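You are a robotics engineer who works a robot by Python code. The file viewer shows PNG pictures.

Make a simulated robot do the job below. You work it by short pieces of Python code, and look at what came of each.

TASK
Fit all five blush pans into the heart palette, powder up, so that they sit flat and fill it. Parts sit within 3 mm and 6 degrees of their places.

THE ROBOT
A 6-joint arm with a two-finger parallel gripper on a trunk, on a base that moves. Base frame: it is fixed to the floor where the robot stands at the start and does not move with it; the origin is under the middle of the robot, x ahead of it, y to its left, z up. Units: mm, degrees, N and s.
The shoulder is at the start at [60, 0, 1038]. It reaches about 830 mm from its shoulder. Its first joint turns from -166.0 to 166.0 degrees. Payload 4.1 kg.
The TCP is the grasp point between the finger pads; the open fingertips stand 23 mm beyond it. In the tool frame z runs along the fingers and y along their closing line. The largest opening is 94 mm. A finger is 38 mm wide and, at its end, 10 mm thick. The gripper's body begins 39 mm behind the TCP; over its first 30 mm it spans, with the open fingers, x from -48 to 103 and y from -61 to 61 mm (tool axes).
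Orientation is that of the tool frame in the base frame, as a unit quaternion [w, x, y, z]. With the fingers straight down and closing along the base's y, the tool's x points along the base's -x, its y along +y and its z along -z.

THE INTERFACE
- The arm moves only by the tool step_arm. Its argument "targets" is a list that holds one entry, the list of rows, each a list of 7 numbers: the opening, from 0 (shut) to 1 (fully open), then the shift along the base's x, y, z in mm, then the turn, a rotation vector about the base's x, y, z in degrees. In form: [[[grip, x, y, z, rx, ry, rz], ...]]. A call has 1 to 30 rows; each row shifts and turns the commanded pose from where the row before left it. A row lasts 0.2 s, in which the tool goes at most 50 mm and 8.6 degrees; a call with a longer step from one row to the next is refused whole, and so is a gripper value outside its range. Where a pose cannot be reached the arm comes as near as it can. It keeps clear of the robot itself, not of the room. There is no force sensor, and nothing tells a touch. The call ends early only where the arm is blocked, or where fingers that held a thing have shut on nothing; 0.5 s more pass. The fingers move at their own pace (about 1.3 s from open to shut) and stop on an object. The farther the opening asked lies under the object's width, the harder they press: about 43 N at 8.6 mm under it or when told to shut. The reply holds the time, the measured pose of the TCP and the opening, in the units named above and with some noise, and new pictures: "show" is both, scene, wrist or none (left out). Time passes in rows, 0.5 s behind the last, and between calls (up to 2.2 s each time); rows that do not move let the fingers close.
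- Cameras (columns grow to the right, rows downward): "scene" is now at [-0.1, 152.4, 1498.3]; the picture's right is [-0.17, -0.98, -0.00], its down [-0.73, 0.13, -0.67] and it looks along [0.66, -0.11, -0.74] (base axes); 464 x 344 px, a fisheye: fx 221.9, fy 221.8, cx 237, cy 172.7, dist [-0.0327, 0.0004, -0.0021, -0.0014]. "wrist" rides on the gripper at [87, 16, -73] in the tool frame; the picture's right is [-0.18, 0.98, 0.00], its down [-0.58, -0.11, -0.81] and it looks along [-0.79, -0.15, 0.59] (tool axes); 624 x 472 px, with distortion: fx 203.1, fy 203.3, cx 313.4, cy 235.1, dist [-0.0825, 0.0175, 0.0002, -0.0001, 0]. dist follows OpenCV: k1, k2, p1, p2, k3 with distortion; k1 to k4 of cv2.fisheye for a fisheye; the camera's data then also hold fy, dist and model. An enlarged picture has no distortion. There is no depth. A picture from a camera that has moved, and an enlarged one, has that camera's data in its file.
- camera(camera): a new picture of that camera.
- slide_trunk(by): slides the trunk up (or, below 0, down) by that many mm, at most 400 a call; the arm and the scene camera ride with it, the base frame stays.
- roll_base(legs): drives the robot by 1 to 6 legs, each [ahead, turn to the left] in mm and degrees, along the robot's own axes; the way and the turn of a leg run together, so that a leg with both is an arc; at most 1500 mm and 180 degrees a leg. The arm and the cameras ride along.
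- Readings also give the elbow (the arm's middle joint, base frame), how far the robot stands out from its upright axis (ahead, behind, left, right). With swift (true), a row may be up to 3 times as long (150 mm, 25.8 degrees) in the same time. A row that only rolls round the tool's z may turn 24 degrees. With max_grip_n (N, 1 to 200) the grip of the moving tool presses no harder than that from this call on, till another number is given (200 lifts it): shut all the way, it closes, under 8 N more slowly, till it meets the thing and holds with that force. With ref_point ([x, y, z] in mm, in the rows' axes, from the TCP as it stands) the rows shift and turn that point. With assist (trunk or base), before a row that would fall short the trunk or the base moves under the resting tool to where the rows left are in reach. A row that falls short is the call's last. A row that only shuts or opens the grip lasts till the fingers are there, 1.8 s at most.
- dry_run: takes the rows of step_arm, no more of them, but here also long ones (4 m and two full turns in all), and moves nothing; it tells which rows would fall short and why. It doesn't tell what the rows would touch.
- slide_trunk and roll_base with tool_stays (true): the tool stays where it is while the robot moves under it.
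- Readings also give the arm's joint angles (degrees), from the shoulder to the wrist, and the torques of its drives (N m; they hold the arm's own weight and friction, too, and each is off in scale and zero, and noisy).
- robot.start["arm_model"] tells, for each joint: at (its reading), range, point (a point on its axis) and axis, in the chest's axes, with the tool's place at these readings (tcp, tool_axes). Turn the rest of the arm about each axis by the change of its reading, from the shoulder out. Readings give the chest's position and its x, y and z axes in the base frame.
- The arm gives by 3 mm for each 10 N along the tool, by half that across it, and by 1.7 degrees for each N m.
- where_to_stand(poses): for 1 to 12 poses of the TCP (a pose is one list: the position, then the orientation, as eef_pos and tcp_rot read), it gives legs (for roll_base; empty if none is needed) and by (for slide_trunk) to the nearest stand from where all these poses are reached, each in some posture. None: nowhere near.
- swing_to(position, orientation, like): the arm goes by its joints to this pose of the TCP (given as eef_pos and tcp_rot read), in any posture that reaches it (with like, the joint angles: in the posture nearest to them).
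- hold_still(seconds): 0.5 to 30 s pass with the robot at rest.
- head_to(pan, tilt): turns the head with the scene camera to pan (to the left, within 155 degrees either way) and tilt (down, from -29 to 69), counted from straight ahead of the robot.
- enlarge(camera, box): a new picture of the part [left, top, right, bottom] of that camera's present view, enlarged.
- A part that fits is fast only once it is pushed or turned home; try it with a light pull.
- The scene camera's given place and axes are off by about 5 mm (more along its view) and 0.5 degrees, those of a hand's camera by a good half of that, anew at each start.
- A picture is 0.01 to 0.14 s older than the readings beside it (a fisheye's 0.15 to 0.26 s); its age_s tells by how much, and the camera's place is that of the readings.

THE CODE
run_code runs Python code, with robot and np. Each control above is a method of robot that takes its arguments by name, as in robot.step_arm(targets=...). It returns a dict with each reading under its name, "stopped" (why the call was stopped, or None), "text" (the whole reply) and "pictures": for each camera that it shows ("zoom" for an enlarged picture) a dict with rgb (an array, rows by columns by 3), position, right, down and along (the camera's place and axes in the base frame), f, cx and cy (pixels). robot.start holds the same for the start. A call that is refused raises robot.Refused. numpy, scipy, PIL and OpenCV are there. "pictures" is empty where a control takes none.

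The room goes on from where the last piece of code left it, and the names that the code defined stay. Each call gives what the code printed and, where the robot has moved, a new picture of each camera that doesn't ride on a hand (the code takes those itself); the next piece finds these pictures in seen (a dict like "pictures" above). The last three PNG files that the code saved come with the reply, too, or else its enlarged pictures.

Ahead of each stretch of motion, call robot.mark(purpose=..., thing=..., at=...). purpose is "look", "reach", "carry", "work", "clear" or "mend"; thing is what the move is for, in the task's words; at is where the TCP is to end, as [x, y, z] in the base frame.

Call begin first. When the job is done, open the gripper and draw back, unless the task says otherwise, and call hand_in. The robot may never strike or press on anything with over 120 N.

Request:
begin()

```text
The code runs in /workdir/runs/start0.
clock: 0.0
eef_pos: [256.5, -187.5, 1085.4]
tcp_rot: [0.0, -0.001, 1.0, 0.0]
opening: 94.4
joint angles: [41.3, -14.4, 0.0, 126.5, -0.5, 68.4, -41.1]
joint torques: [-0.31, -4.83, -0.54, -6.43, -0.09, -0.04, 0.1]
elbow: [26.5, 27.4, 1350.5]
trunk travel left (down, up): [-468.0, 122.0]
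robot x, y, heading: [-0.2, 3.6, 0.1]
stands out: [309.0, 258.0, 276.0, 268.0]
chest position: [-13.0, 1.8, 1040.2]
chest axes: [[0.9999, 0.0, 0.0129], [0.0, 1.0, 0.0], [-0.0129, 0.0, 0.9999]]
head pan, tilt: [-10.0, 48.8]
at 0 s; pictures: scene
```

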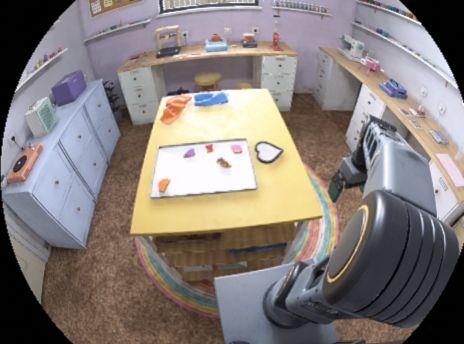

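```python
import numpy as np, cv2
from PIL import Image
s=robot.start
print(s.keys())
for k,v in s.items():
    if k!='pictures': print(k,v)
p=s['pictures']['scene']
print({k:v for k,v in p.items() if k!='rgb'})
z=robot.enlarge(camera='scene',box=[140,110,300,230])
print(z['text'])
print({k:v for k,v in z['pictures']['zoom'].items() if k!='rgb'}, z['pictures']['zoom']['rgb'].shape)
z1=robot.enlarge(camera='scene',box=[236,127,300,177])
z2=robot.enlarge(camera='scene',box=[175,127,250,182])
```

```text
dict_keys(['stopped', 'text', 'clock', 'eef_pos', 'tcp_rot', 'opening', 'joint angles', 'joint torques', 'elbow', 'trunk travel left (down, up)', 'robot x, y, heading', 'stands out', 'chest position', 'chest axes', 'head pan, tilt', 'pictures', 'arm_model'])
stopped None
text clock: 0.0
eef_pos: [256.5, -187.5, 1085.4]
tcp_rot: [0.0, -0.001, 1.0, 0.0]
opening: 94.4
joint angles: [41.3, -14.4, 0.0, 126.5, -0.5, 68.4, -41.1]
joint torques: [-0.31, -4.83, -0.54, -6.43, -0.09, -0.04, 0.1]
elbow: [26.5, 27.4, 1350.5]
trunk travel left (down, up): [-468.0, 122.0]
robot x, y, heading: [-0.2, 3.6, 0.1]
stands out: [309.0, 258.0, 276.0, 268.0]
chest position: [-13.0, 1.8, 1040.2]
chest axes: [[0.9999, 0.0, 0.0129], [0.0, 1.0, 0.0], [-0.0129, 0.0, 0.9999]]
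head pan, tilt: [-10.0, 48.8]
clock 0.0
eef_pos [256.5, -187.5, 1085.4]
tcp_rot [0.0, -0.001, 1.0, 0.0]
opening 94.4
joint angles [41.3, -14.4, 0.0, 126.5, -0.5, 68.4, -41.1]
joint torques [-0.31, -4.83, -0.54, -6.43, -0.09, -0.04, 0.1]
elbow [26.5, 27.4, 1350.5]
trunk travel left (down, up) [-468.0, 122.0]
robot x, y, heading [-0.2, 3.6, 0.1]
stands out [309.0, 258.0, 276.0, 268.0]
chest position [-13.0, 1.8, 1040.2]
chest axes [[0.9999, 0.0, 0.0129], [0.0, 1.0, 0.0], [-0.0129, 0.0, 0.9999]]
head pan, tilt [-10.0, 48.8]
arm_model {'at': [41.26, -14.44, 0.0, 126.54, -0.52, 68.36, -41.09], 'range': [[-164.0, 164.0], [-84.0, 118.0], [0.0, 0.0], [2.0, 147.0], [-164.0, 164.0], [-115.0, 115.0], [-172.0, 172.0]], 'point': [[71.3, 0.0, -164.1], [73.3, 0.0, -3.3], [56.9, 15.4, 87.6], [45.2, 28.2, 308.4], [130.4, -46.7, 300.4], [288.8, -186.7, 212.2], [287.1, -186.7, 142.2]], 'axis': [[-0.0129, 0.0, -0.9999], [0.6594, 0.7517, -0.0085], [0.0, 0.0, 0.0], [0.6594, 0.7517, -0.0085], [0.6916, -0.611, -0.3851], [0.6567, 0.754, -0.0169], [-0.0245, -0.0011, -0.9997]], 'slides': [False, False, False, False, False, False, False], 'tcp': [284.5, -186.8, 35.2], 'tool_axes': [[-0.9997, -0.0004, 0.0245], [-0.0004, 1.0, -0.0011], [-0.0245, -0.0011, -0.9997]]}
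{'position': array([-1.0000e-01,  1.5240e+02,  1.4983e+03]), 'right': array([-0.1742, -0.9847, -0.0022]), 'down': array([-0.7326,  0.1311, -0.668 ]), 'along': array([ 0.658 , -0.1147, -0.7442]), 'f': 221.9, 'cx': 237.0, 'cy': 172.7, 'fy': 221.8, 'dist': array([-0.0327,  0.0004, -0.0021, -0.0014]), 'model': 'fisheye', 'age_s': 0.212}
2.65 times; it has an f, cx and cy of its own
{'position': array([-1.0000e-01,  1.5240e+02,  1.4983e+03]), 'right': array([-0.1742, -0.9847, -0.0022]), 'down': array([-0.7326,  0.1311, -0.668 ]), 'along': array([ 0.658 , -0.1147, -0.7442]), 'f': 588.3, 'cx': 286.2, 'cy': 240.4, 'age_s': 0.212} (464, 464, 3)
at 0 s; pictures: 002_zoom.png, 003_zoom.png, 004_zoom.png
```

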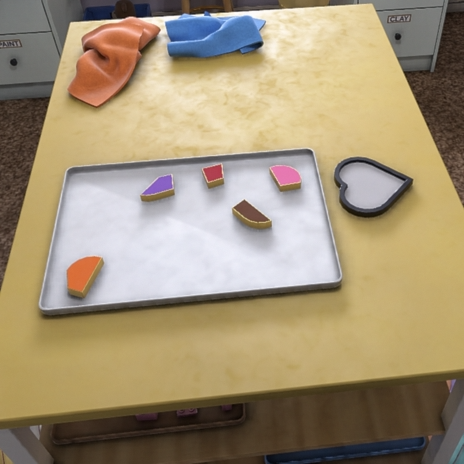

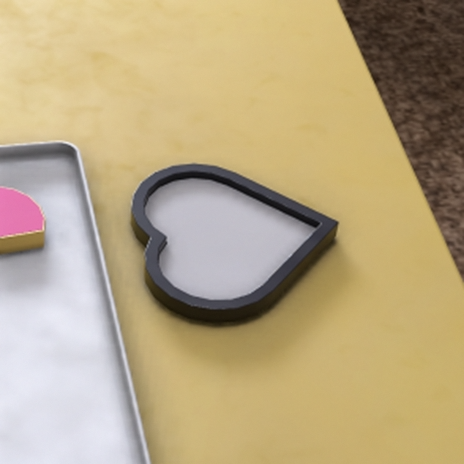

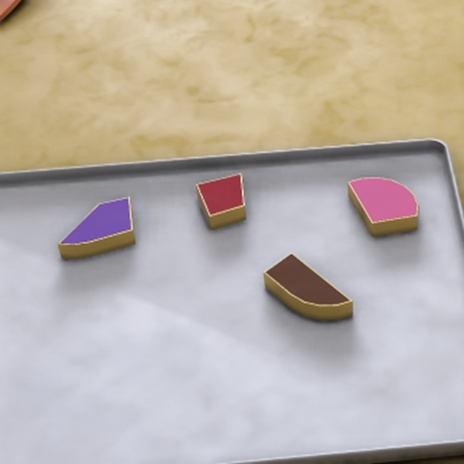

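```python
import pickle
Z={}
for n,c in dict(orange=(164,185),purple=(189,153),red=(210,148),pink=(237,149),brown=(224,163),heart=(268,152)).items():
    h=19 if n!='heart' else 22
    r=robot.enlarge(camera='scene',box=[c[0]-h,c[1]-h,c[0]+h,c[1]+h])
    Z[n]=r['pictures']['zoom']; print(n,r['text'],{k:v for k,v in Z[n].items() if k!='rgb'})
M=np.vstack([np.hstack([Z[n]['rgb'] for n in ['orange','purple','red']]),np.hstack([Z[n]['rgb'] for n in ['pink','brown','heart']])])
Image.fromarray(M).save('m.png')
w=robot.camera(camera='wrist'); W0=w['pictures']['wrist']
print(w['text'],{k:v for k,v in W0.items() if k!='rgb'})
Image.fromarray(W0['rgb']).save('w0.png')
```

```text
orange 7.80 times; it has an f, cx and cy of its own {'position': array([-1.0000e-01,  1.5240e+02,  1.4983e+03]), 'right': array([-0.1742, -0.9847, -0.0022]), 'down': array([-0.7326,  0.1311, -0.668 ]), 'along': array([ 0.658 , -0.1147, -0.7442]), 'f': 1730.9, 'cx': 834.0, 'cy': 127.8, 'age_s': 0.212}
purple 7.80 times; it has an f, cx and cy of its own {'position': array([-1.0000e-01,  1.5240e+02,  1.4983e+03]), 'right': array([-0.1742, -0.9847, -0.0022]), 'down': array([-0.7326,  0.1311, -0.668 ]), 'along': array([ 0.658 , -0.1147, -0.7442]), 'f': 1730.9, 'cx': 619.0, 'cy': 392.9, 'age_s': 0.212}
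red 7.80 times; it has an f, cx and cy of its own {'position': array([-1.0000e-01,  1.5240e+02,  1.4983e+03]), 'right': array([-0.1742, -0.9847, -0.0022]), 'down': array([-0.7326,  0.1311, -0.668 ]), 'along': array([ 0.658 , -0.1147, -0.7442]), 'f': 1730.9, 'cx': 448.4, 'cy': 430.2, 'age_s': 0.212}
pink 7.80 times; it has an f, cx and cy of its own {'position': array([-1.0000e-01,  1.5240e+02,  1.4983e+03]), 'right': array([-0.1742, -0.9847, -0.0022]), 'down': array([-0.7326,  0.1311, -0.668 ]), 'along': array([ 0.658 , -0.1147, -0.7442]), 'f': 1730.9, 'cx': 231.8, 'cy': 419.6, 'age_s': 0.212}
brown 7.80 times; it has an f, cx and cy of its own {'position': array([-1.0000e-01,  1.5240e+02,  1.4983e+03]), 'right': array([-0.1742, -0.9847, -0.0022]), 'down': array([-0.7326,  0.1311, -0.668 ]), 'along': array([ 0.658 , -0.1147, -0.7442]), 'f': 1730.9, 'cx': 334.8, 'cy': 308.6, 'age_s': 0.212}
heart 7.80 times; it has an f, cx and cy of its own {'position': array([-1.0000e-01,  1.5240e+02,  1.4983e+03]), 'right': array([-0.1742, -0.9847, -0.0022]), 'down': array([-0.7326,  0.1311, -0.668 ]), 'along': array([ 0.658 , -0.1147, -0.7442]), 'f': 1730.9, 'cx': -17.8, 'cy': 399.3, 'age_s': 0.212}
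taken {'position': array([ 169.2, -171.4, 1157.8]), 'right': array([1.840e-01, 9.829e-01, 1.000e-04]), 'down': array([ 0.5806, -0.1089,  0.8068]), 'along': array([ 0.7931, -0.1484, -0.5908]), 'f': 203.1, 'cx': 313.4, 'cy': 235.1, 'fy': 203.3, 'dist': array([-0.0825,  0.0175,  0.0002, -0.0001,  0.    ]), 'model': 'radial', 'age_s': 0.041}
at 0 s; pictures: m.png, w0.png
```

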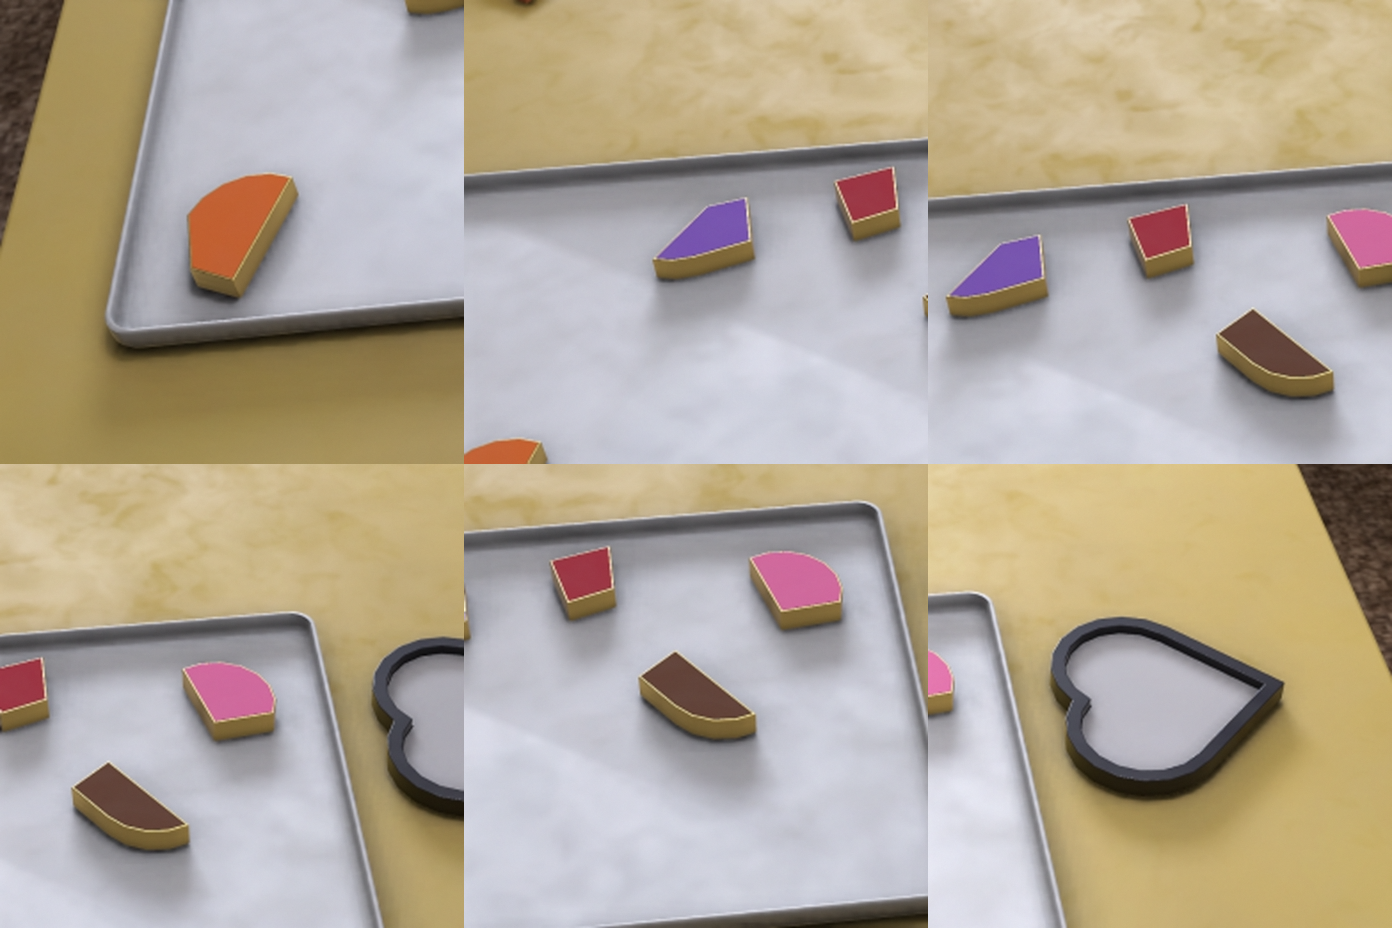

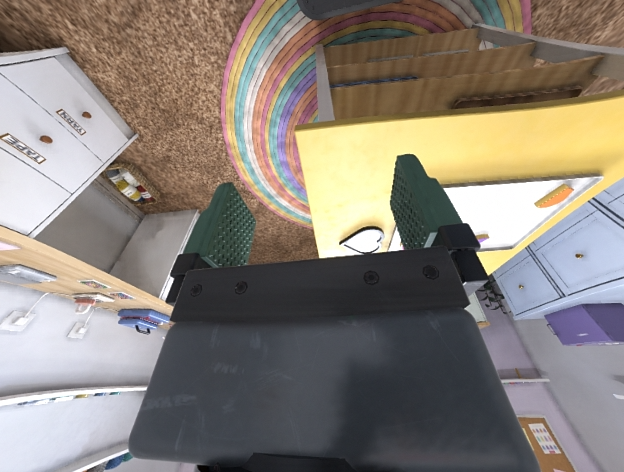

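```python
ZW={}
for n,b in dict(heart=[325,205,400,270],orange=[520,165,595,230],corner=[270,100,345,165]).items():
    r=robot.enlarge(camera='wrist',box=b); ZW[n]=r['pictures']['zoom']; print(r['text'],ZW[n]['rgb'].shape,ZW[n]['f'],ZW[n]['cx'],ZW[n]['cy'])
r=robot.enlarge(camera='scene',box=[295,190,345,240]); Z['corner']=r['pictures']['zoom']
Image.fromarray(np.hstack([ZW['heart']['rgb'],ZW['orange']['rgb']])).save('a.png')
Image.fromarray(ZW['corner']['rgb']).save('b.png')
Image.fromarray(Z['corner']['rgb']).save('c.png')
```

```text
7.13 times; it has an f, cx and cy of its own (471, 624, 3) 1448.3 -43.6 218.1
6.52 times; it has an f, cx and cy of its own (471, 624, 3) 1325.2 -1434.7 507.1
6.77 times; it has an f, cx and cy of its own (471, 624, 3) 1374.2 353.7 950.1
at 0 s; pictures: a.png, b.png, c.png
```

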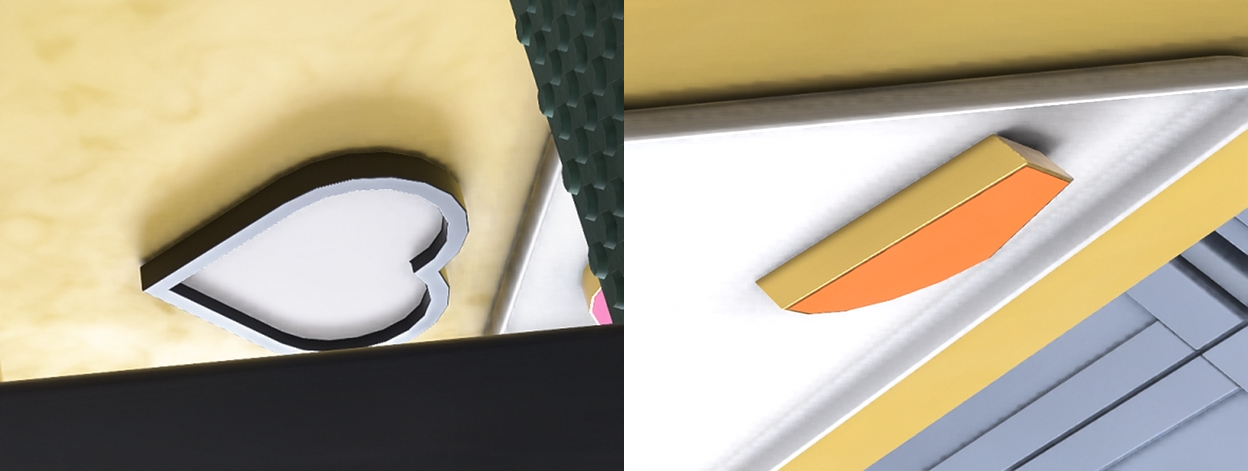

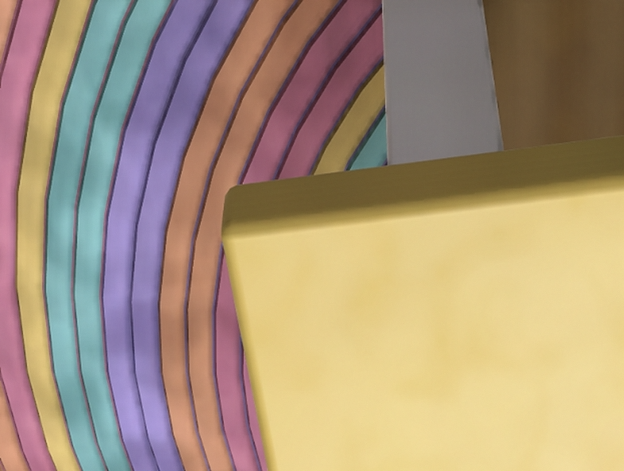

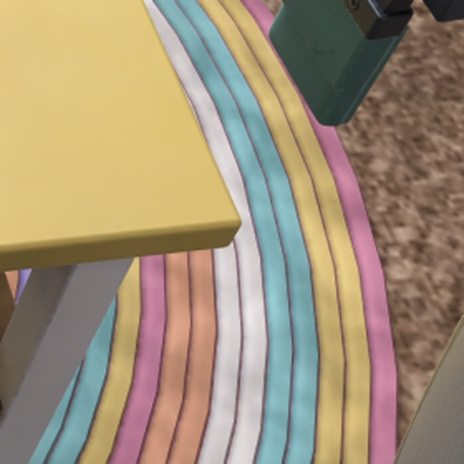

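```python
def ray(p,uv):
    uv=np.atleast_2d(np.array(uv,float))
    fy=p.get('fy',p['f'])
    K=np.array([[p['f'],0,p['cx']],[0,fy,p['cy']],[0,0,1]])
    if p.get('model')=='fisheye':
        n=cv2.fisheye.undistortPoints(uv.reshape(-1,1,2),K,np.array(p['dist'])).reshape(-1,2)
    elif p.get('model')=='radial':
        n=cv2.undistortPointsIter(uv.reshape(-1,1,2),K,np.array(p['dist']),None,None,(3,100,1e-9)).reshape(-1,2)
    else:
        n=(uv-[p['cx'],p['cy']])/[p['f'],fy]
    d=n[:,:1]*p['right']+n[:,1:]*p['down']+p['along']
    return d/np.linalg.norm(d,axis=1,keepdims=True)
def proj(p,X):
    X=np.atleast_2d(np.array(X,float))-p['position']
    c=np.stack([X@p['right'],X@p['down'],X@p['along']],1)
    n=c[:,:2]/c[:,2:]
    if p.get('model')=='fisheye':
        r=np.linalg.norm(n,axis=1)+1e-12; t=np.arctan(r); k=p['dist']
        n=n*(t*(1+k[0]*t**2+k[1]*t**4+k[2]*t**6+k[3]*t**8)/r)[:,None]
    elif p.get('model')=='radial':
        k=p['dist']; r2=(n**2).sum(1); x,y=n.T
        f=1+k[0]*r2+k[1]*r2**2+k[4]*r2**3
        n=np.stack([x*f+2*k[2]*x*y+k[3]*(r2+2*x*x),y*f+k[2]*(r2+2*y*y)+2*k[3]*x*y],1)
    return n*[p['f'],p.get('fy',p['f'])]+[p['cx'],p['cy']]
def onz(p,uv,z):
    d=ray(p,uv); t=(z-p['position'][2])/d[:,2]
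    return p['position']+d*t[:,None]
def tri(obs):
    A=np.zeros((3,3));b=np.zeros(3)
    L=[]
    for p,uv in obs:
        d=ray(p,uv)[0]; P=np.eye(3)-np.outer(d,d); A+=P;b+=P@p['position']; L.append((P,p['position']))
    X=np.linalg.solve(A,b)
    return X,[np.linalg.norm(P@(X-o)) for P,o in L]
np.set_printoptions(precision=2,suppress=True,linewidth=150)
print('tip out',tri([(Z['heart'],(1284-928,683-464)),(ZW['heart'],(142,291))]))
print('tip in',tri([(Z['heart'],(1265-928,685-464)),(ZW['heart'],(170,289))]))
print('cusp in',tri([(Z['heart'],(1091-928,706-464)),(ZW['heart'],(413,273))]))
print('or1',tri([(Z['orange'],(292,177)),(ZW['orange'],(785-624,310))]))
print('or2',tri([(Z['orange'],(234,280)),(ZW['orange'],(1027-624,164))]))
print('or3',tri([(Z['orange'],(191,269)),(ZW['orange'],(1073-624,180))]))
print('corner',tri([(Z['corner'],(238,220)),(ZW['corner'],(224,238))]))
def topview(p,x0,x1,y0,y1,z,s):
    # image: up=+x, left=+y
    xs=np.arange(x1,x0,-1/s); ys=np.arange(y1,y0,-1/s)
    X,Y=np.meshgrid(xs,ys,indexing='ij')
    uv=proj(p,np.stack([X.ravel(),Y.ravel(),np.full(X.size,z)],1)).astype(np.float32)
    return cv2.remap(p['rgb'],uv[:,0].reshape(X.shape),uv[:,1].reshape(X.shape),cv2.INTER_CUBIC)
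```

```text
tip out (array([ 702.18, -190.48,  814.25]), [np.float64(3.020367162305381), np.float64(3.0203671623055204)])
tip in (array([ 701.15, -178.43,  815.43]), [np.float64(3.0888685716864885), np.float64(3.0888685716866617)])
cusp in (array([703.15, -75.76, 816.33]), [np.float64(1.0458993691284482), np.float64(1.0458993691281369)])
or1 (array([611.79, 327.83, 821.16]), [np.float64(1.83837794650317), np.float64(1.838377946503142)])
or2 (array([550.05, 353.57, 820.85]), [np.float64(1.6862543323307768), np.float64(1.6862543323309322)])
or3 (array([561.02, 374.84, 820.38]), [np.float64(1.6953160917378964), np.float64(1.6953160917377397)])
corner (array([ 336.07, -235.23,  809.59]), [np.float64(2.690391375012234), np.float64(2.6903913750122057)])
at 0 s; pictures: none, as the robot has not moved
```

```python
zz=z['pictures']['zoom']
T=topview(s['pictures']['scene'],100,1100,-500,600,803,0.9)
Image.fromarray(T).save('a.png')
cen=dict(orange=(235,225),purple=(710-464,232),red=(1162-928,232),pink=(230,690-464),brown=(695-464,688-464),heart=(1160-928,700-464))
C={n:onz(Z[n],cen[n],818)[0] for n in cen}
print(C)
tv={n:topview(Z[n],C[n][0]-85,C[n][0]+85,C[n][1]-85,C[n][1]+85,818 if n!='heart' else 815,3) for n in C}
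print([t.shape for t in tv.values()])
tv={n:t[:510,:510] for n,t in tv.items()}
M=np.vstack([np.hstack([tv[n] for n in ['orange','purple','red']]),np.hstack([tv[n] for n in ['pink','brown','heart']])])
Image.fromarray(M).save('m.png')
```

```text
{'orange': array([589.77, 355.75, 818.  ]), 'purple': array([762.05, 237.54, 818.  ]), 'red': array([778.08, 144.51, 818.  ]), 'pink': array([751.98,  21.99, 818.  ]), 'brown': array([673.35,  93.06, 818.  ]), 'heart': array([ 700.64, -116.31,  818.  ])}
[(510, 510, 3), (510, 510, 3), (510, 510, 3), (510, 510, 3), (510, 510, 3), (510, 510, 3)]
at 0 s; pictures: a.png, m.png
```

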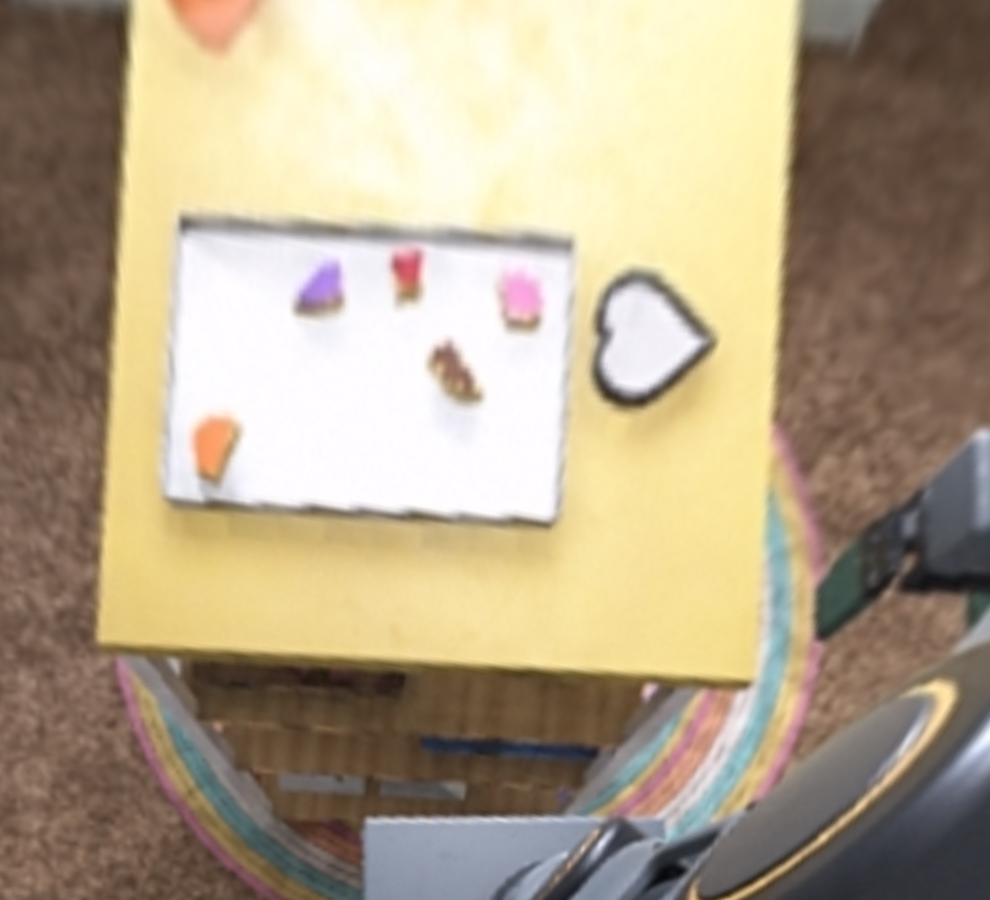

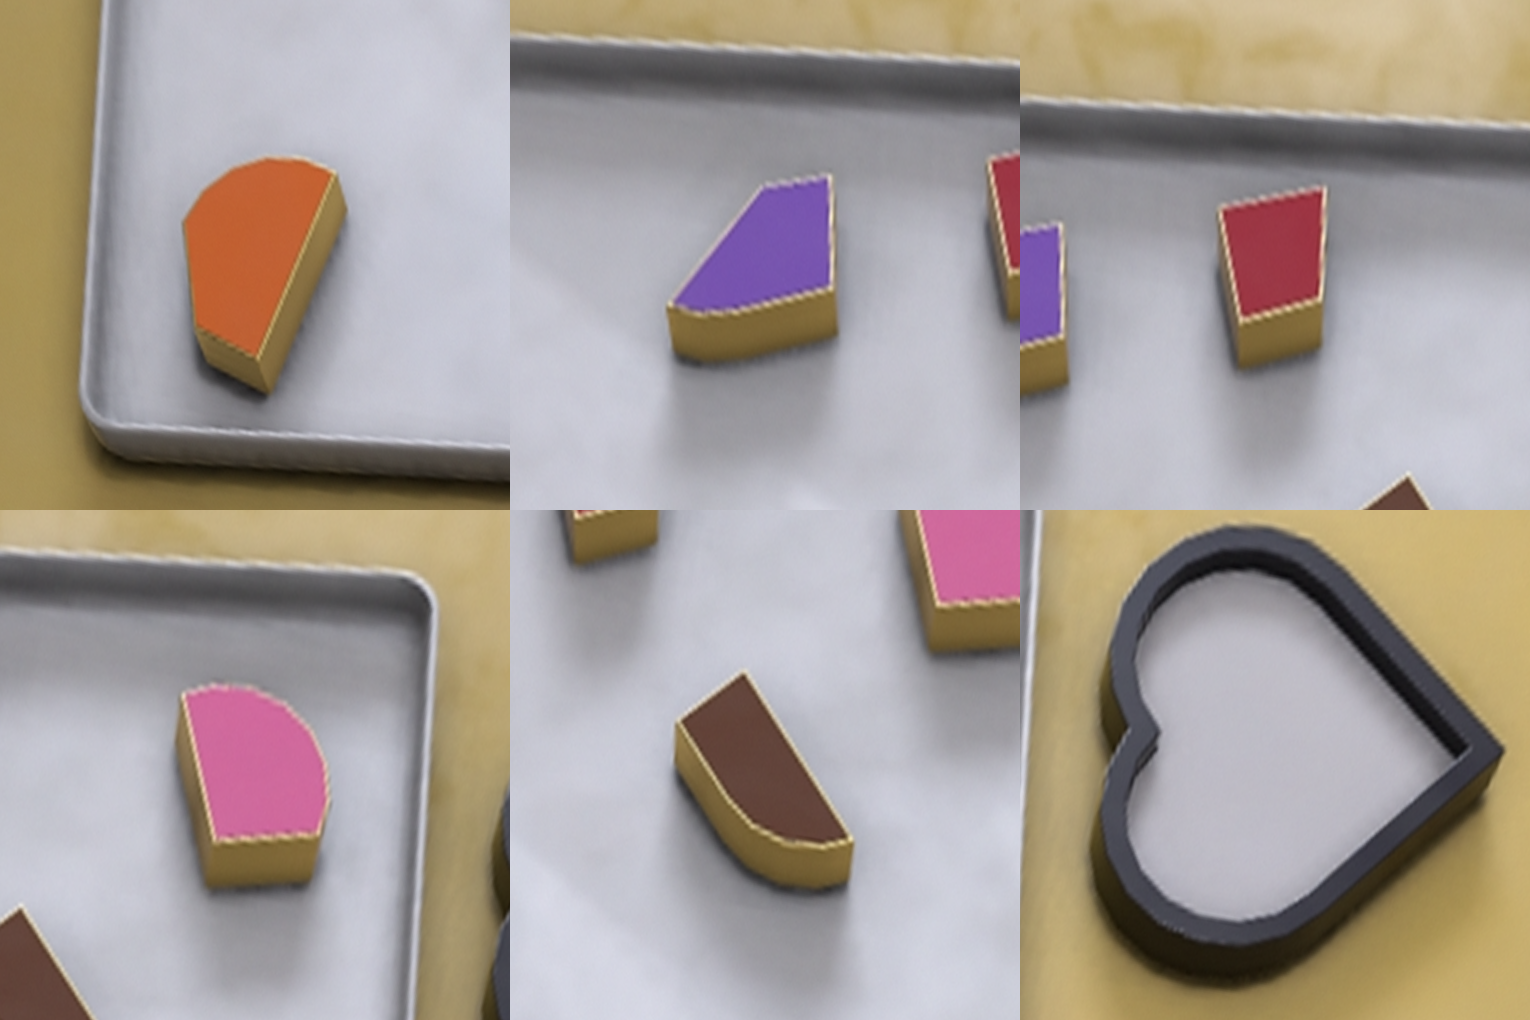

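```python
from scipy import ndimage as ndi, optimize as opt
def powder(p,seed,up=4):
    im=cv2.resize(p['rgb'],None,fx=up,fy=up,interpolation=cv2.INTER_CUBIC)
    lab=cv2.cvtColor(im,cv2.COLOR_RGB2LAB).astype(float)
    sx,sy=int(seed[0]*up),int(seed[1]*up)
    c=lab[sy-8:sy+8,sx-8:sx+8].reshape(-1,3).mean(0)
    d=np.linalg.norm((lab-c)*[0.6,1,1],axis=2)
    l,n=ndi.label(d<20); m=ndi.binary_fill_holes(l==l[sy,sx])
    cs,_=cv2.findContours(m.astype(np.uint8),cv2.RETR_EXTERNAL,cv2.CHAIN_APPROX_NONE)
    c=max(cs,key=len)[:,0,:].astype(float)
    return (c+0.5)/up-0.5
names=['orange','purple','red','pink','brown']
PO={}
for n in names:
    c=powder(Z[n],cen[n]); P=onz(Z[n],c,818)[:,:2]; PO[n]=P
    a=cv2.approxPolyDP(P.astype(np.float32).reshape(-1,1,2),0.6,True)[:,0]
    print(n,cv2.contourArea(P.astype(np.float32)),a.tolist())
T=topview(Z['heart'],615,785,-205,-35,815,6)
Image.fromarray(T).save('a.png')
```

```text
orange 2002.1611391017213 [[620.6986694335938, 338.78216552734375], [621.6541748046875, 351.8116149902344], [618.2987060546875, 362.68890380859375], [611.0833129882812, 372.48675537109375], [600.912353515625, 378.9850769042969], [567.0661010742188, 375.32623291015625], [556.5310668945312, 356.5814514160156], [557.3276977539062, 354.9477844238281], [616.1591796875, 330.6703186035156], [618.0061645507812, 332.3721923828125]]
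purple 1349.0784993413836 [[787.0199584960938, 217.6129913330078], [784.0985107421875, 237.1996307373047], [783.0651245117188, 238.8248291015625], [747.5130004882812, 266.97607421875], [746.4702758789062, 266.9892883300781], [743.9987182617188, 259.02484130859375], [744.7203979492188, 247.89984130859375], [752.485595703125, 217.01321411132812], [778.2134399414062, 216.7004852294922]]
red 1028.837947787717 [[799.1456909179688, 129.46319580078125], [795.8438720703125, 149.49168395996094], [794.6097412109375, 151.53424072265625], [794.9776611328125, 153.5838165283203], [792.8021240234375, 161.7794952392578], [758.257080078125, 155.285400390625], [762.7169799804688, 136.2227783203125], [765.0106201171875, 130.5738525390625]]
pink 1730.6203745914063 [[775.5017700195312, 44.32984924316406], [771.4099731445312, 44.3791389465332], [728.4995727539062, 34.550048828125], [730.2677612304688, 2.175995349884033], [741.02490234375, -1.3789042234420776], [749.5667114257812, -0.7848823070526123], [759.8693237304688, 2.8090455532073975], [767.169677734375, 8.081965446472168], [771.62744140625, 12.558074951171875], [776.71435546875, 23.00422477722168], [777.6803588867188, 34.7823600769043]]
brown 1398.7794780908152 [[688.3263549804688, 120.6880111694336], [664.0025634765625, 105.86540222167969], [654.1139526367188, 96.97624969482422], [650.3645629882812, 89.94091796875], [648.2828979492188, 83.65008544921875], [647.4638671875, 73.74290466308594], [649.3849487304688, 66.28380584716797], [703.0231323242188, 99.89066314697266], [702.895751953125, 101.46676635742188]]
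at 0 s; pictures: a.png
```

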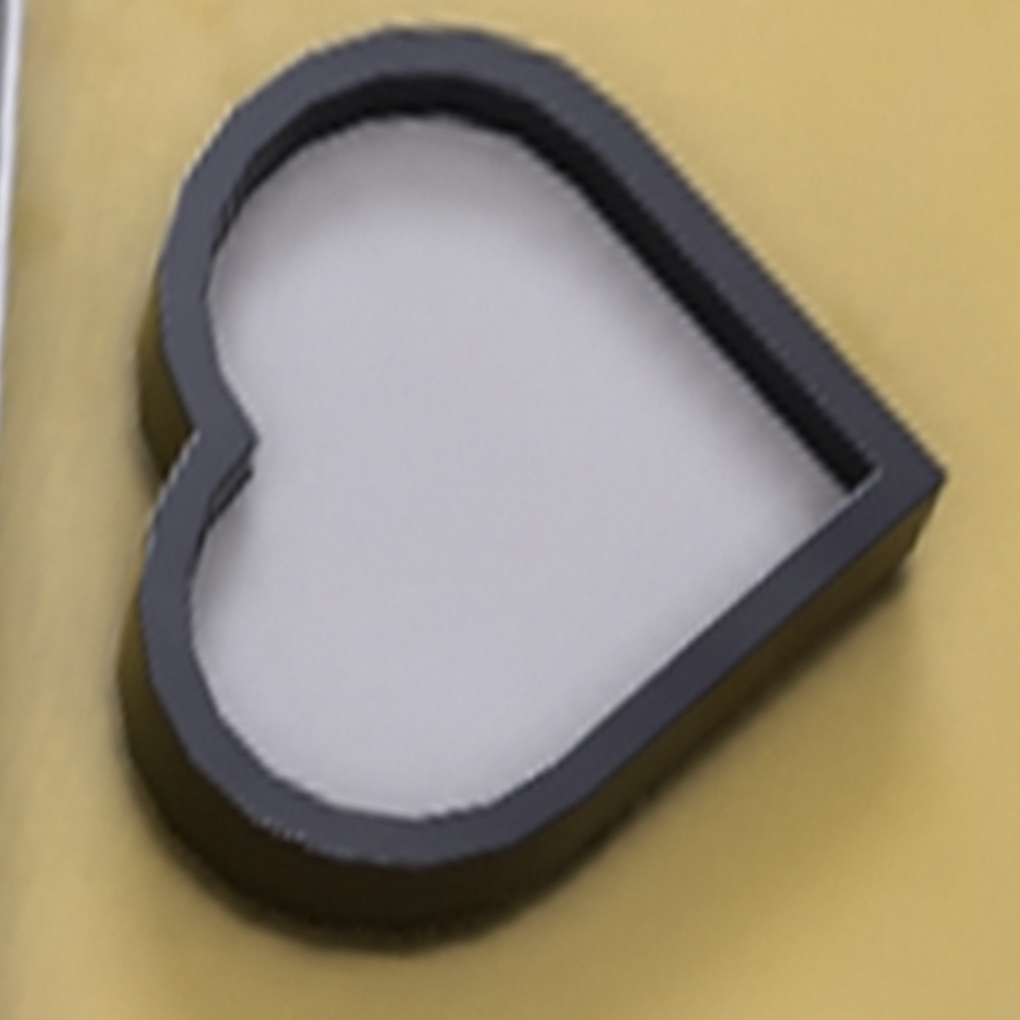

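```python
hp=np.array([(882,468),(600,160),(545,108),(478,80),(400,74),(325,95),(265,145),(222,210),(205,290),(218,370),(258,438),(212,500),(190,580),(198,660),(230,730),(285,785),(350,812),(420,820),(500,800),(560,760)],float)
H=np.stack([785-hp[:,1]/6,-35-hp[:,0]/6],1)
print(cv2.contourArea(H.astype(np.float32)))
def R2(a):
    a=np.radians(a);return np.array([[np.cos(a),-np.sin(a)],[np.sin(a),np.cos(a)]])
def cent(P):
    m=cv2.moments(P.astype(np.float32));return np.array([m['m10'],m['m01']])/m['m00']
def sdist(Q,P):
    # signed distance (positive outside) of points Q from polygon P
    A=P;B=np.roll(P,-1,0);E=B-A
    D=Q[:,None]-A[None]
    t=np.clip((D*E).sum(2)/((E*E).sum(1)+1e-12),0,1)
    d=np.linalg.norm(D-t[...,None]*E,axis=2).min(1)
    c=((A[:,1]>Q[:,1:])!=(B[:,1]>Q[:,1:]))&(Q[:,:1]<E[:,0]*(Q[:,1:]-A[:,1])/(E[:,1]+1e-12)+A[:,0])
    return np.where(c.sum(1)%2==1,-d,d)
def dens(P,st=1.5):
    o=[]
    for a,b in zip(P,np.roll(P,-1,0)):
        n=max(1,int(np.ceil(np.linalg.norm(b-a)/st)))
        o+= [a+(b-a)*i/n for i in range(n)]
    return np.array(o)
S={};C2={}
for n in names:
    hull=cv2.convexHull(PO[n].astype(np.float32))
    a=cv2.approxPolyDP(hull,0.3,True)[:,0].astype(float)
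    C2[n]=cent(a);S[n]=a-C2[n]
SD={n:dens(S[n],3) for n in names}
def place(P,q): return P@R2(q[2]).T+q[:2]
def res(x,g=4.5,gw=3.0):
    q=x.reshape(-1,3);r=[]
    Ps=[place(S[n],q[i]) for i,n in enumerate(names)];Ds=[place(SD[n],q[i]) for i,n in enumerate(names)]
    for i in range(5):
        r.append(np.maximum(0,sdist(Ds[i],H)+gw))
        for j in range(5):
            if i!=j:r.append(np.maximum(0,g-sdist(Ds[i],Ps[j])))
    return np.concatenate(r)
def hpx(u,v): return [785-v/6,-35-u/6]
best=[]
for x0 in [ [hpx(350,290)+[60],hpx(520,660)+[30],hpx(700,480)+[-140],hpx(300,650)+[165],hpx(530,200)+[-170]],
            [hpx(350,290)+[60],hpx(520,660)+[30],hpx(700,480)+[-45],hpx(300,650)+[165],hpx(530,200)+[-170]]]:
    o=opt.least_squares(res,np.array(x0).ravel(),max_nfev=80);best.append((o.cost,o.x.reshape(-1,3)));print(best[-1])
Q=min(best,key=lambda t:t[0])[1]
cols=dict(orange=(255,120,30),purple=(130,60,220),red=(200,20,40),pink=(255,100,180),brown=(110,60,40))
T2=T.copy()
for i,n in enumerate(names):
    P=place(S[n],Q[i]); cv2.fillPoly(T2,[np.stack([(-35-P[:,1])*6,(785-P[:,0])*6],1).astype(np.int32)],cols[n])
Image.fromarray(T2).save('a.png')
print(C2)
```

```text
9459.639341778355
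(np.float64(34.96429139263023), array([[ 729.12,  -96.63,   64.52],
       [ 681.19, -126.85,   28.12],
       [ 709.47, -155.94, -148.84],
       [ 680.75,  -90.03,  158.  ],
       [ 747.67, -122.96, -170.51]]))
(np.float64(144.84988538029404), array([[ 729.54,  -96.66,   63.43],
       [ 678.79, -124.2 ,   29.6 ],
       [ 709.99, -155.06,  -63.06],
       [ 681.45,  -88.77,  157.54],
       [ 746.75, -124.13, -171.8 ]]))
{'orange': array([593.04, 357.54]), 'purple': array([763.43, 236.71]), 'red': array([779.48, 144.47]), 'pink': array([752.35,  21.75]), 'brown': array([672.93,  94.81])}
at 0 s; pictures: a.png
```

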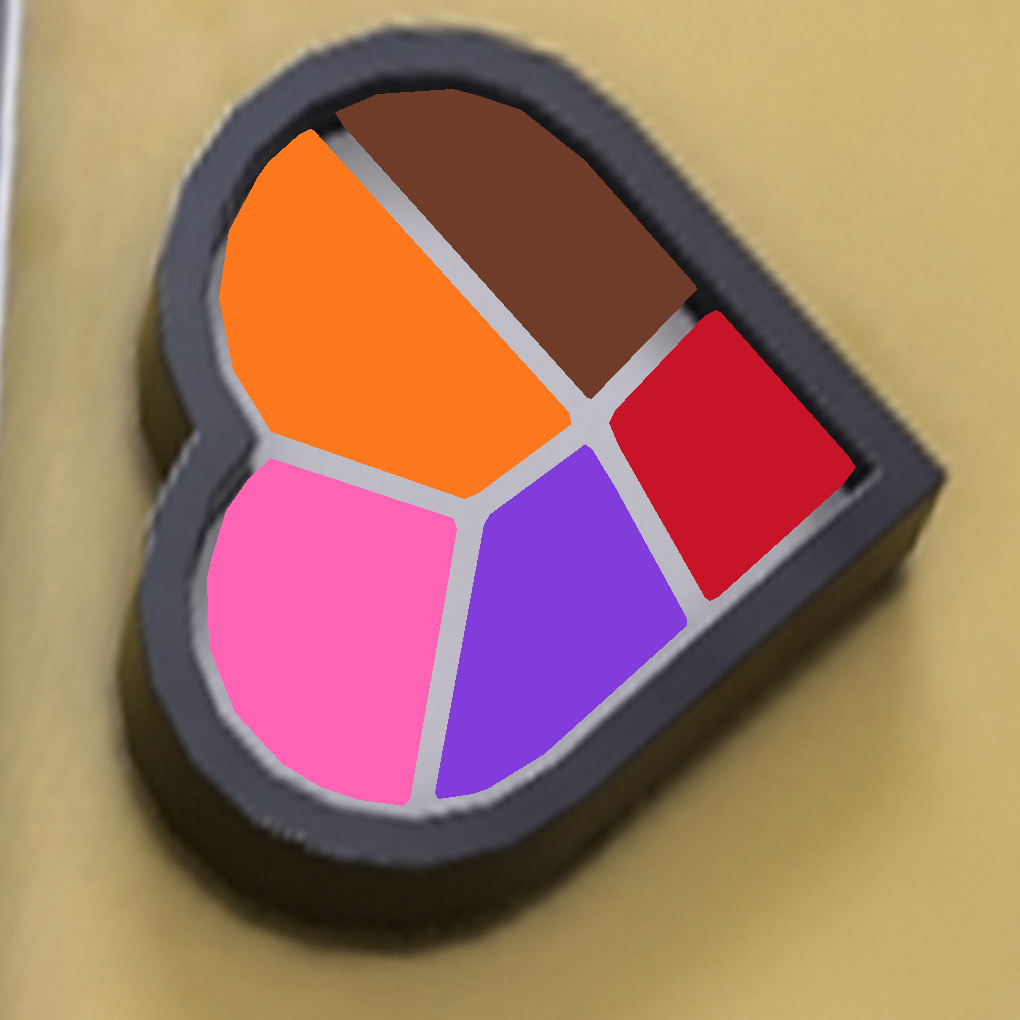

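```python
from scipy.spatial.transform import Rotation as Rot
def quat(psi):
    r=Rot.from_euler('z',psi,degrees=True)*Rot.from_quat([0,1,0,0]); x,y,z_,w=r.as_quat(); return [w,x,y,z_]
poses=[[*C2[n],836]+quat(0) for n in names]+[[*C2[n],900]+quat(0) for n in ['red','purple']]+[[750,-125,836]+quat(0),[750,-125,900]+quat(0)]
print(robot.where_to_stand(poses=[[float(v) for v in p] for p in poses])['text'])
for n,b in dict(fl=[170,170,290,280],fr=[370,145,490,255],base=[270,0,450,130]).items():
    r=robot.enlarge(camera='wrist',box=b); ZW[n]=r['pictures']['zoom']; print(r['text'])
r=robot.enlarge(camera='scene',box=[315,150,375,210]); Z['fing']=r['pictures']['zoom']
r=robot.enlarge(camera='scene',box=[130,210,330,344]); Z['base']=r['pictures']['zoom']
Image.fromarray(np.hstack([ZW['fl']['rgb'],ZW['fr']['rgb']])).save('a.png')
Image.fromarray(ZW['base']['rgb']).save('b.png')
Image.fromarray(np.hstack([Z['fing']['rgb'],Z['base']['rgb']])).save('c.png')
```

```text
legs: None
by: None
4.09 times; it has an f, cx and cy of its own
4.00 times; it has an f, cx and cy of its own
3.09 times; it has an f, cx and cy of its own
at 0 s; pictures: scene, a.png, b.png, c.png
```

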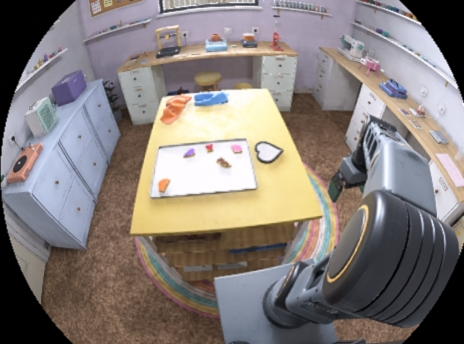

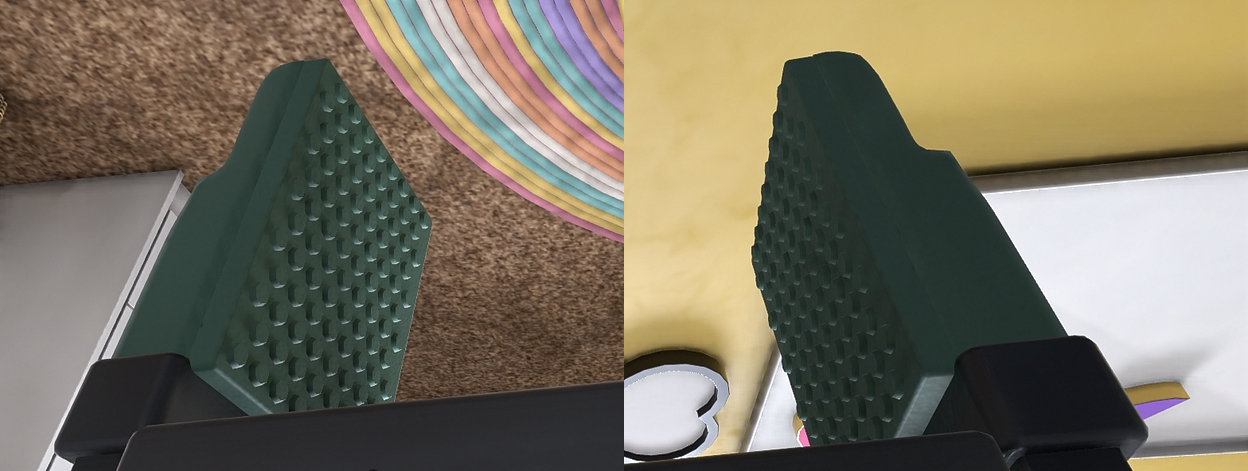

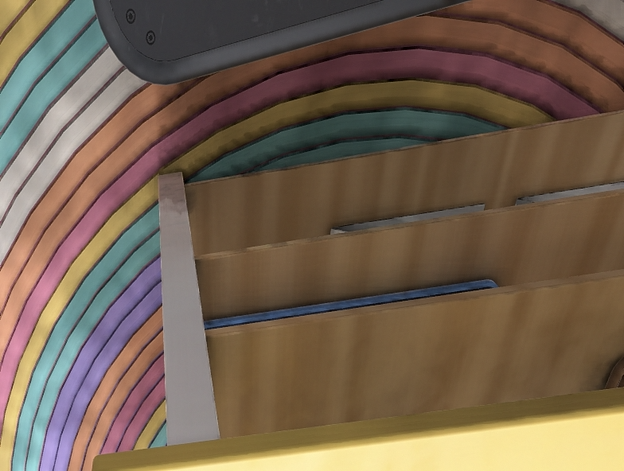

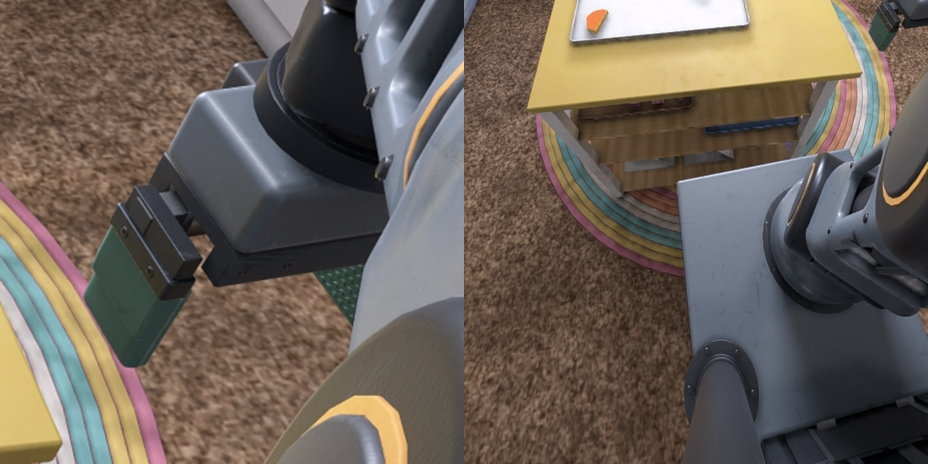

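```python
for p_ in poses:
    print(np.array(p_[:3]),robot.where_to_stand(poses=[[float(v) for v in p_]])['text'].replace('\n',' '))
am=s['arm_model']
def fk(q,ch=None):
    Rm=np.eye(3);t=np.zeros(3)
    for i in range(7):
        ax=np.array(am['axis'][i])
        if np.linalg.norm(ax)<.5: continue
        r=Rot.from_rotvec(ax/np.linalg.norm(ax)*np.radians(q[i]-am['at'][i])).as_matrix();p_=np.array(am['point'][i])
        t=t+Rm@(p_-r@p_);Rm=Rm@r
    return Rm@np.array(am['tcp'])+t,Rm@np.array(am['tool_axes']).T
P=np.array(am['point'])
print(np.linalg.norm(P[3]-P[1]),np.linalg.norm(P[5]-P[3]))
for e in [2,10,20,30,40,50,60]:
    q=list(am['at']);q[3]=e;p_,Rm=fk(q);print(e,np.linalg.norm(p_-Rm[:,2]*177-P[1]))
# plate and base
for zz_ in [780,800,820,850,876]: print(zz_,onz(Z['base'],[(678-464,182),(849-464,149)],zz_))
for zz_ in [200,300,400]: print(zz_,onz(ZW['base'],[(165,83),(480,0)],zz_))
print('leg',onz(ZW['base'],[(160,175),(182,173)],0))
print('edge',onz(Z['base'],[(529-464,107),(860-464,73)],803))
print('fing', proj(ZW['fl'],np.array(s['eef_pos'])+[[-19,-47.2,-23],[19,-47.2,-23]]),proj(ZW['fr'],np.array(s['eef_pos'])+[[-19,47.2,-23],[19,47.2,-23]])+[624,0])
```

```text
[593.04 357.54 836.  ] legs: [[0.0, 63.4], [167.7, 0.0], [0.0, -63.4]] by: 0.0
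[763.43 236.71 836.  ] legs: [[0.0, 51.3], [960.5, 0.0], [0.0, -51.3]] by: 0.0
[779.48 144.47 836.  ] legs: None by: None
[752.35  21.75 836.  ] legs: [[0.0, 45.0], [106.1, 0.0], [0.0, -45.0]] by: 0.0
[672.93  94.81 836.  ] legs: [[0.0, 45.0], [106.1, 0.0], [0.0, -45.0]] by: 0.0
[779.48 144.47 900.  ] legs: None by: None
[763.43 236.71 900.  ] legs: [[0.0, 51.3], [960.5, 0.0], [0.0, -51.3]] by: 0.0
[ 750 -125  836] legs: [[0.0, -54.5], [645.2, 0.0], [0.0, 54.5]] by: 0.0
[ 750 -125  900] legs: [[0.0, -54.5], [645.2, 0.0], [0.0, 54.5]] by: 0.0
314.2319843682371 338.7881491433843
2 650.1230380857753
10 652.8107804968229
20 651.7042494394168
30 645.6449283954652
40 634.6791345180981
50 618.8907098405681
60 598.400418634016
780 [[ 193.63  193.3   780.  ]
 [ 194.09 -149.56  780.  ]]
800 [[ 188.23  192.16  800.  ]
 [ 188.68 -141.15  800.  ]]
820 [[ 182.84  191.02  820.  ]
 [ 183.28 -132.74  820.  ]]
850 [[ 174.75  189.31  850.  ]
 [ 175.17 -120.13  850.  ]]
876 [[ 167.74  187.83  876.  ]
 [ 168.14 -109.2   876.  ]]
200 [[ 250.93 -172.89  200.  ]
 [ 254.75  126.71  200.  ]]
300 [[ 242.4  -172.74  300.  ]
 [ 245.81   95.58  300.  ]]
400 [[ 233.86 -172.58  400.  ]
 [ 236.88   64.46  400.  ]]
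leg [[ 345.58 -193.05    0.  ]
 [ 349.06 -164.26    0.  ]]
edge [[ 386.24  486.02  803.  ]
 [ 339.95 -234.83  803.  ]]
fing [[323.53  68.53]
 [431.35 233.02]] [[772.92  75.06]
 [741.43 275.73]]
at 0 s; pictures: scene
```

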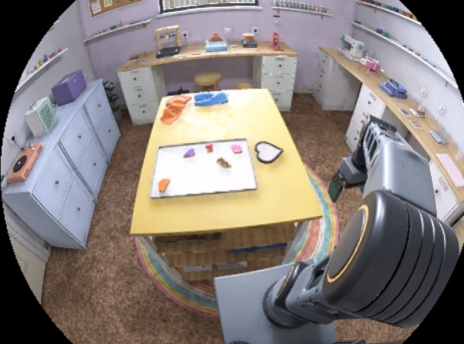

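```python
out=[(97,0),(99,25),(108,45),(122,63),(145,80),(165,84),(200,78),(480,0)]
for zz_ in [100,200,300]:
    X=onz(ZW['base'],out,zz_)[:,:2]-[-0.2,3.6];print(zz_,X.tolist()[0],X[5],X[7],np.linalg.norm(X,axis=1))
e=np.array(s['eef_pos'])
for x in [680,690,700,705,710,715]:
    print(x,robot.dry_run(targets=[[[1,x-e[0],0-e[1],836-e[2],0,0,0]]])['text'].replace('\n',' | '))
for n,b in dict(legL=[440,10,540,70],legR=[300,30,370,80]).items():
    r=robot.enlarge(camera='wrist',box=b); ZW[n]=r['pictures']['zoom']
r=robot.enlarge(camera='scene',box=[135,225,205,295]); Z['legL']=r['pictures']['zoom']
r=robot.enlarge(camera='scene',box=[260,210,330,280]); Z['legR']=r['pictures']['zoom']
Image.fromarray(np.hstack([ZW['legL']['rgb'],ZW['legR']['rgb']])).save('a.png')
Image.fromarray(np.hstack([Z['legL']['rgb'],Z['legR']['rgb']])).save('c.png')
```

```text
100 [190.72437958737927, -236.53380487571238] [ 260.39 -176.77] [263.88 154.23] [303.85 315.81 321.3  323.53 321.64 314.72 297.17 305.64]
200 [188.70846168348635, -230.7166556153879] [ 251.78 -176.6 ] [254.95 123.11] [298.06 308.94 313.95 315.94 314.06 307.55 291.03 283.11]
300 [186.69254377959345, -224.8995063550634] [ 243.18 -176.44] [246.01  91.98] [292.29 302.09 306.6  308.36 306.51 300.45 285.08 262.65]
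680 every row is in reach
690 every row is in reach
700 every row is in reach
705 every row is in reach
710 every row is in reach
715 would fall short: row 1 (row 1: the arm is stretched; short by 5.0 mm and 0.0 degrees; no clear posture reaches the last pose from here; it does with the base 100.0 mm ahead and 0.0 to the left; it does with the tool turned by [21.0, -21.0, 0.0] degrees about the base axes; with assist the robot looks for a place from which the rows are in reach)
at 0 s; pictures: scene, a.png, c.png
```

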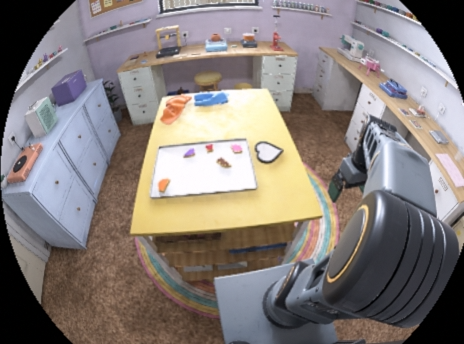

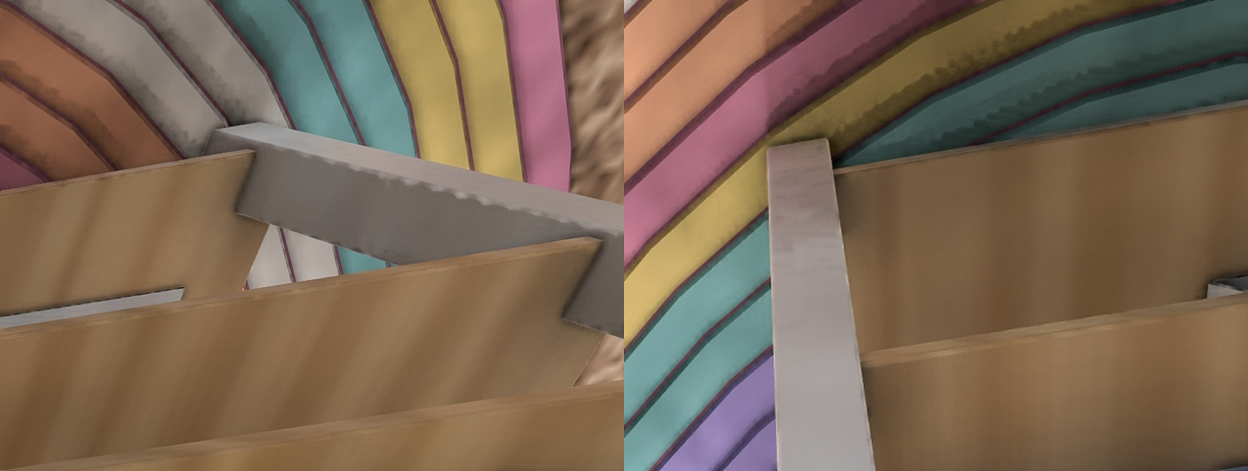

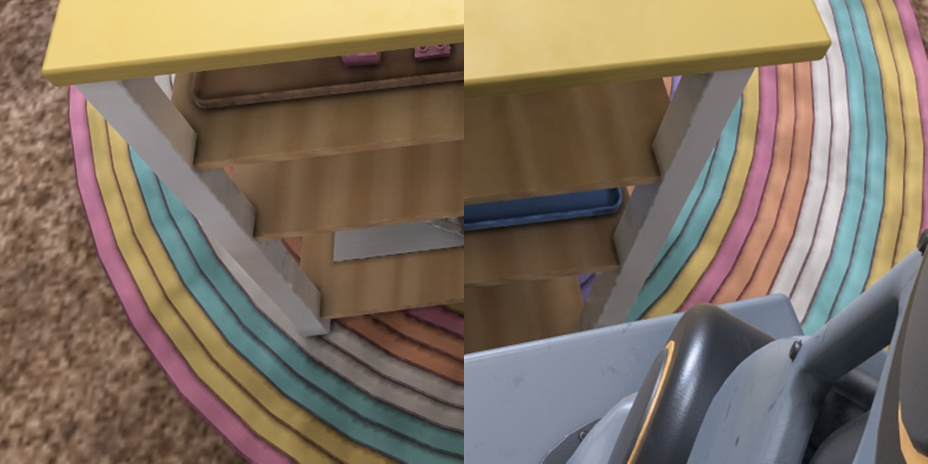

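```python
print(tri([(ZW['legL'],(254,150)),(Z['legL'],(321,320))]))
print(tri([(ZW['legL'],(600,239)),(Z['legL'],(255,238))]))
print(tri([(ZW['legL'],(217,129)),(Z['legL'],(329,333))]))
print(tri([(ZW['legR'],(864-624,362)),(Z['legR'],(618-464,268))]))
print(onz(ZW['legL'],(217,129),5),onz(Z['legL'],(329,333),5))
for sh in [(135,80),(140,80),(140,90),(145,85)]:
    print(sh,[round(float(np.linalg.norm(C2[n]-sh))) for n in names],[round(float(np.linalg.norm(q[:2]-sh))) for q in Q])
```

```text
(array([384.69, 443.28,  86.8 ]), [np.float64(0.48566987751777146), np.float64(0.4856698775176955)])
(array([386.34, 445.42, 394.05]), [np.float64(0.9273579751060853), np.float64(0.9273579751061531)])
(array([380.87, 443.49,  36.14]), [np.float64(0.4252321008473449), np.float64(0.42523210084739543)])
(array([ 345.93, -162.12,  404.99]), [np.float64(0.6323927741897103), np.float64(0.6323927741897387)])
[[386.32 460.4    5.  ]] [[389.43 449.79   5.  ]]
(135, 80) [536, 648, 648, 620, 538] [620, 584, 621, 572, 645]
(140, 80) [531, 643, 643, 615, 533] [615, 579, 616, 567, 641]
(140, 90) [526, 640, 642, 616, 533] [618, 583, 620, 570, 644]
(145, 85) [524, 637, 637, 611, 528] [612, 577, 614, 564, 638]
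at 0 s; pictures: none, as the robot has not moved
```

```python
for p_ in [[-620,-300,900],[-620,300,900],[-100,740,900]]:
    print(p_,robot.where_to_stand(poses=[[float(v) for v in p_+quat(150)]])['text'].replace('\n',' '))
print(onz(s['pictures']['scene'],[(200,343),(100,340),(60,320)],0))
```

```text
[-620, -300, 900] legs: [[0.0, 26.6], [-167.7, 0.0], [0.0, -116.6]] by: 0.0
[-620, 300, 900] legs: [[0.0, -56.3], [-270.4, 0.0], [0.0, -3.7]] by: 0.0
[-100, 740, 900] legs: [[0.0, -71.6], [-237.2, 0.0], [0.0, 71.6]] by: 0.0
[[ -48.11  399.89    0.  ]
 [ -69.14 1150.62    0.  ]
 [  21.55 1581.75    0.  ]]
at 0 s; pictures: scene
```

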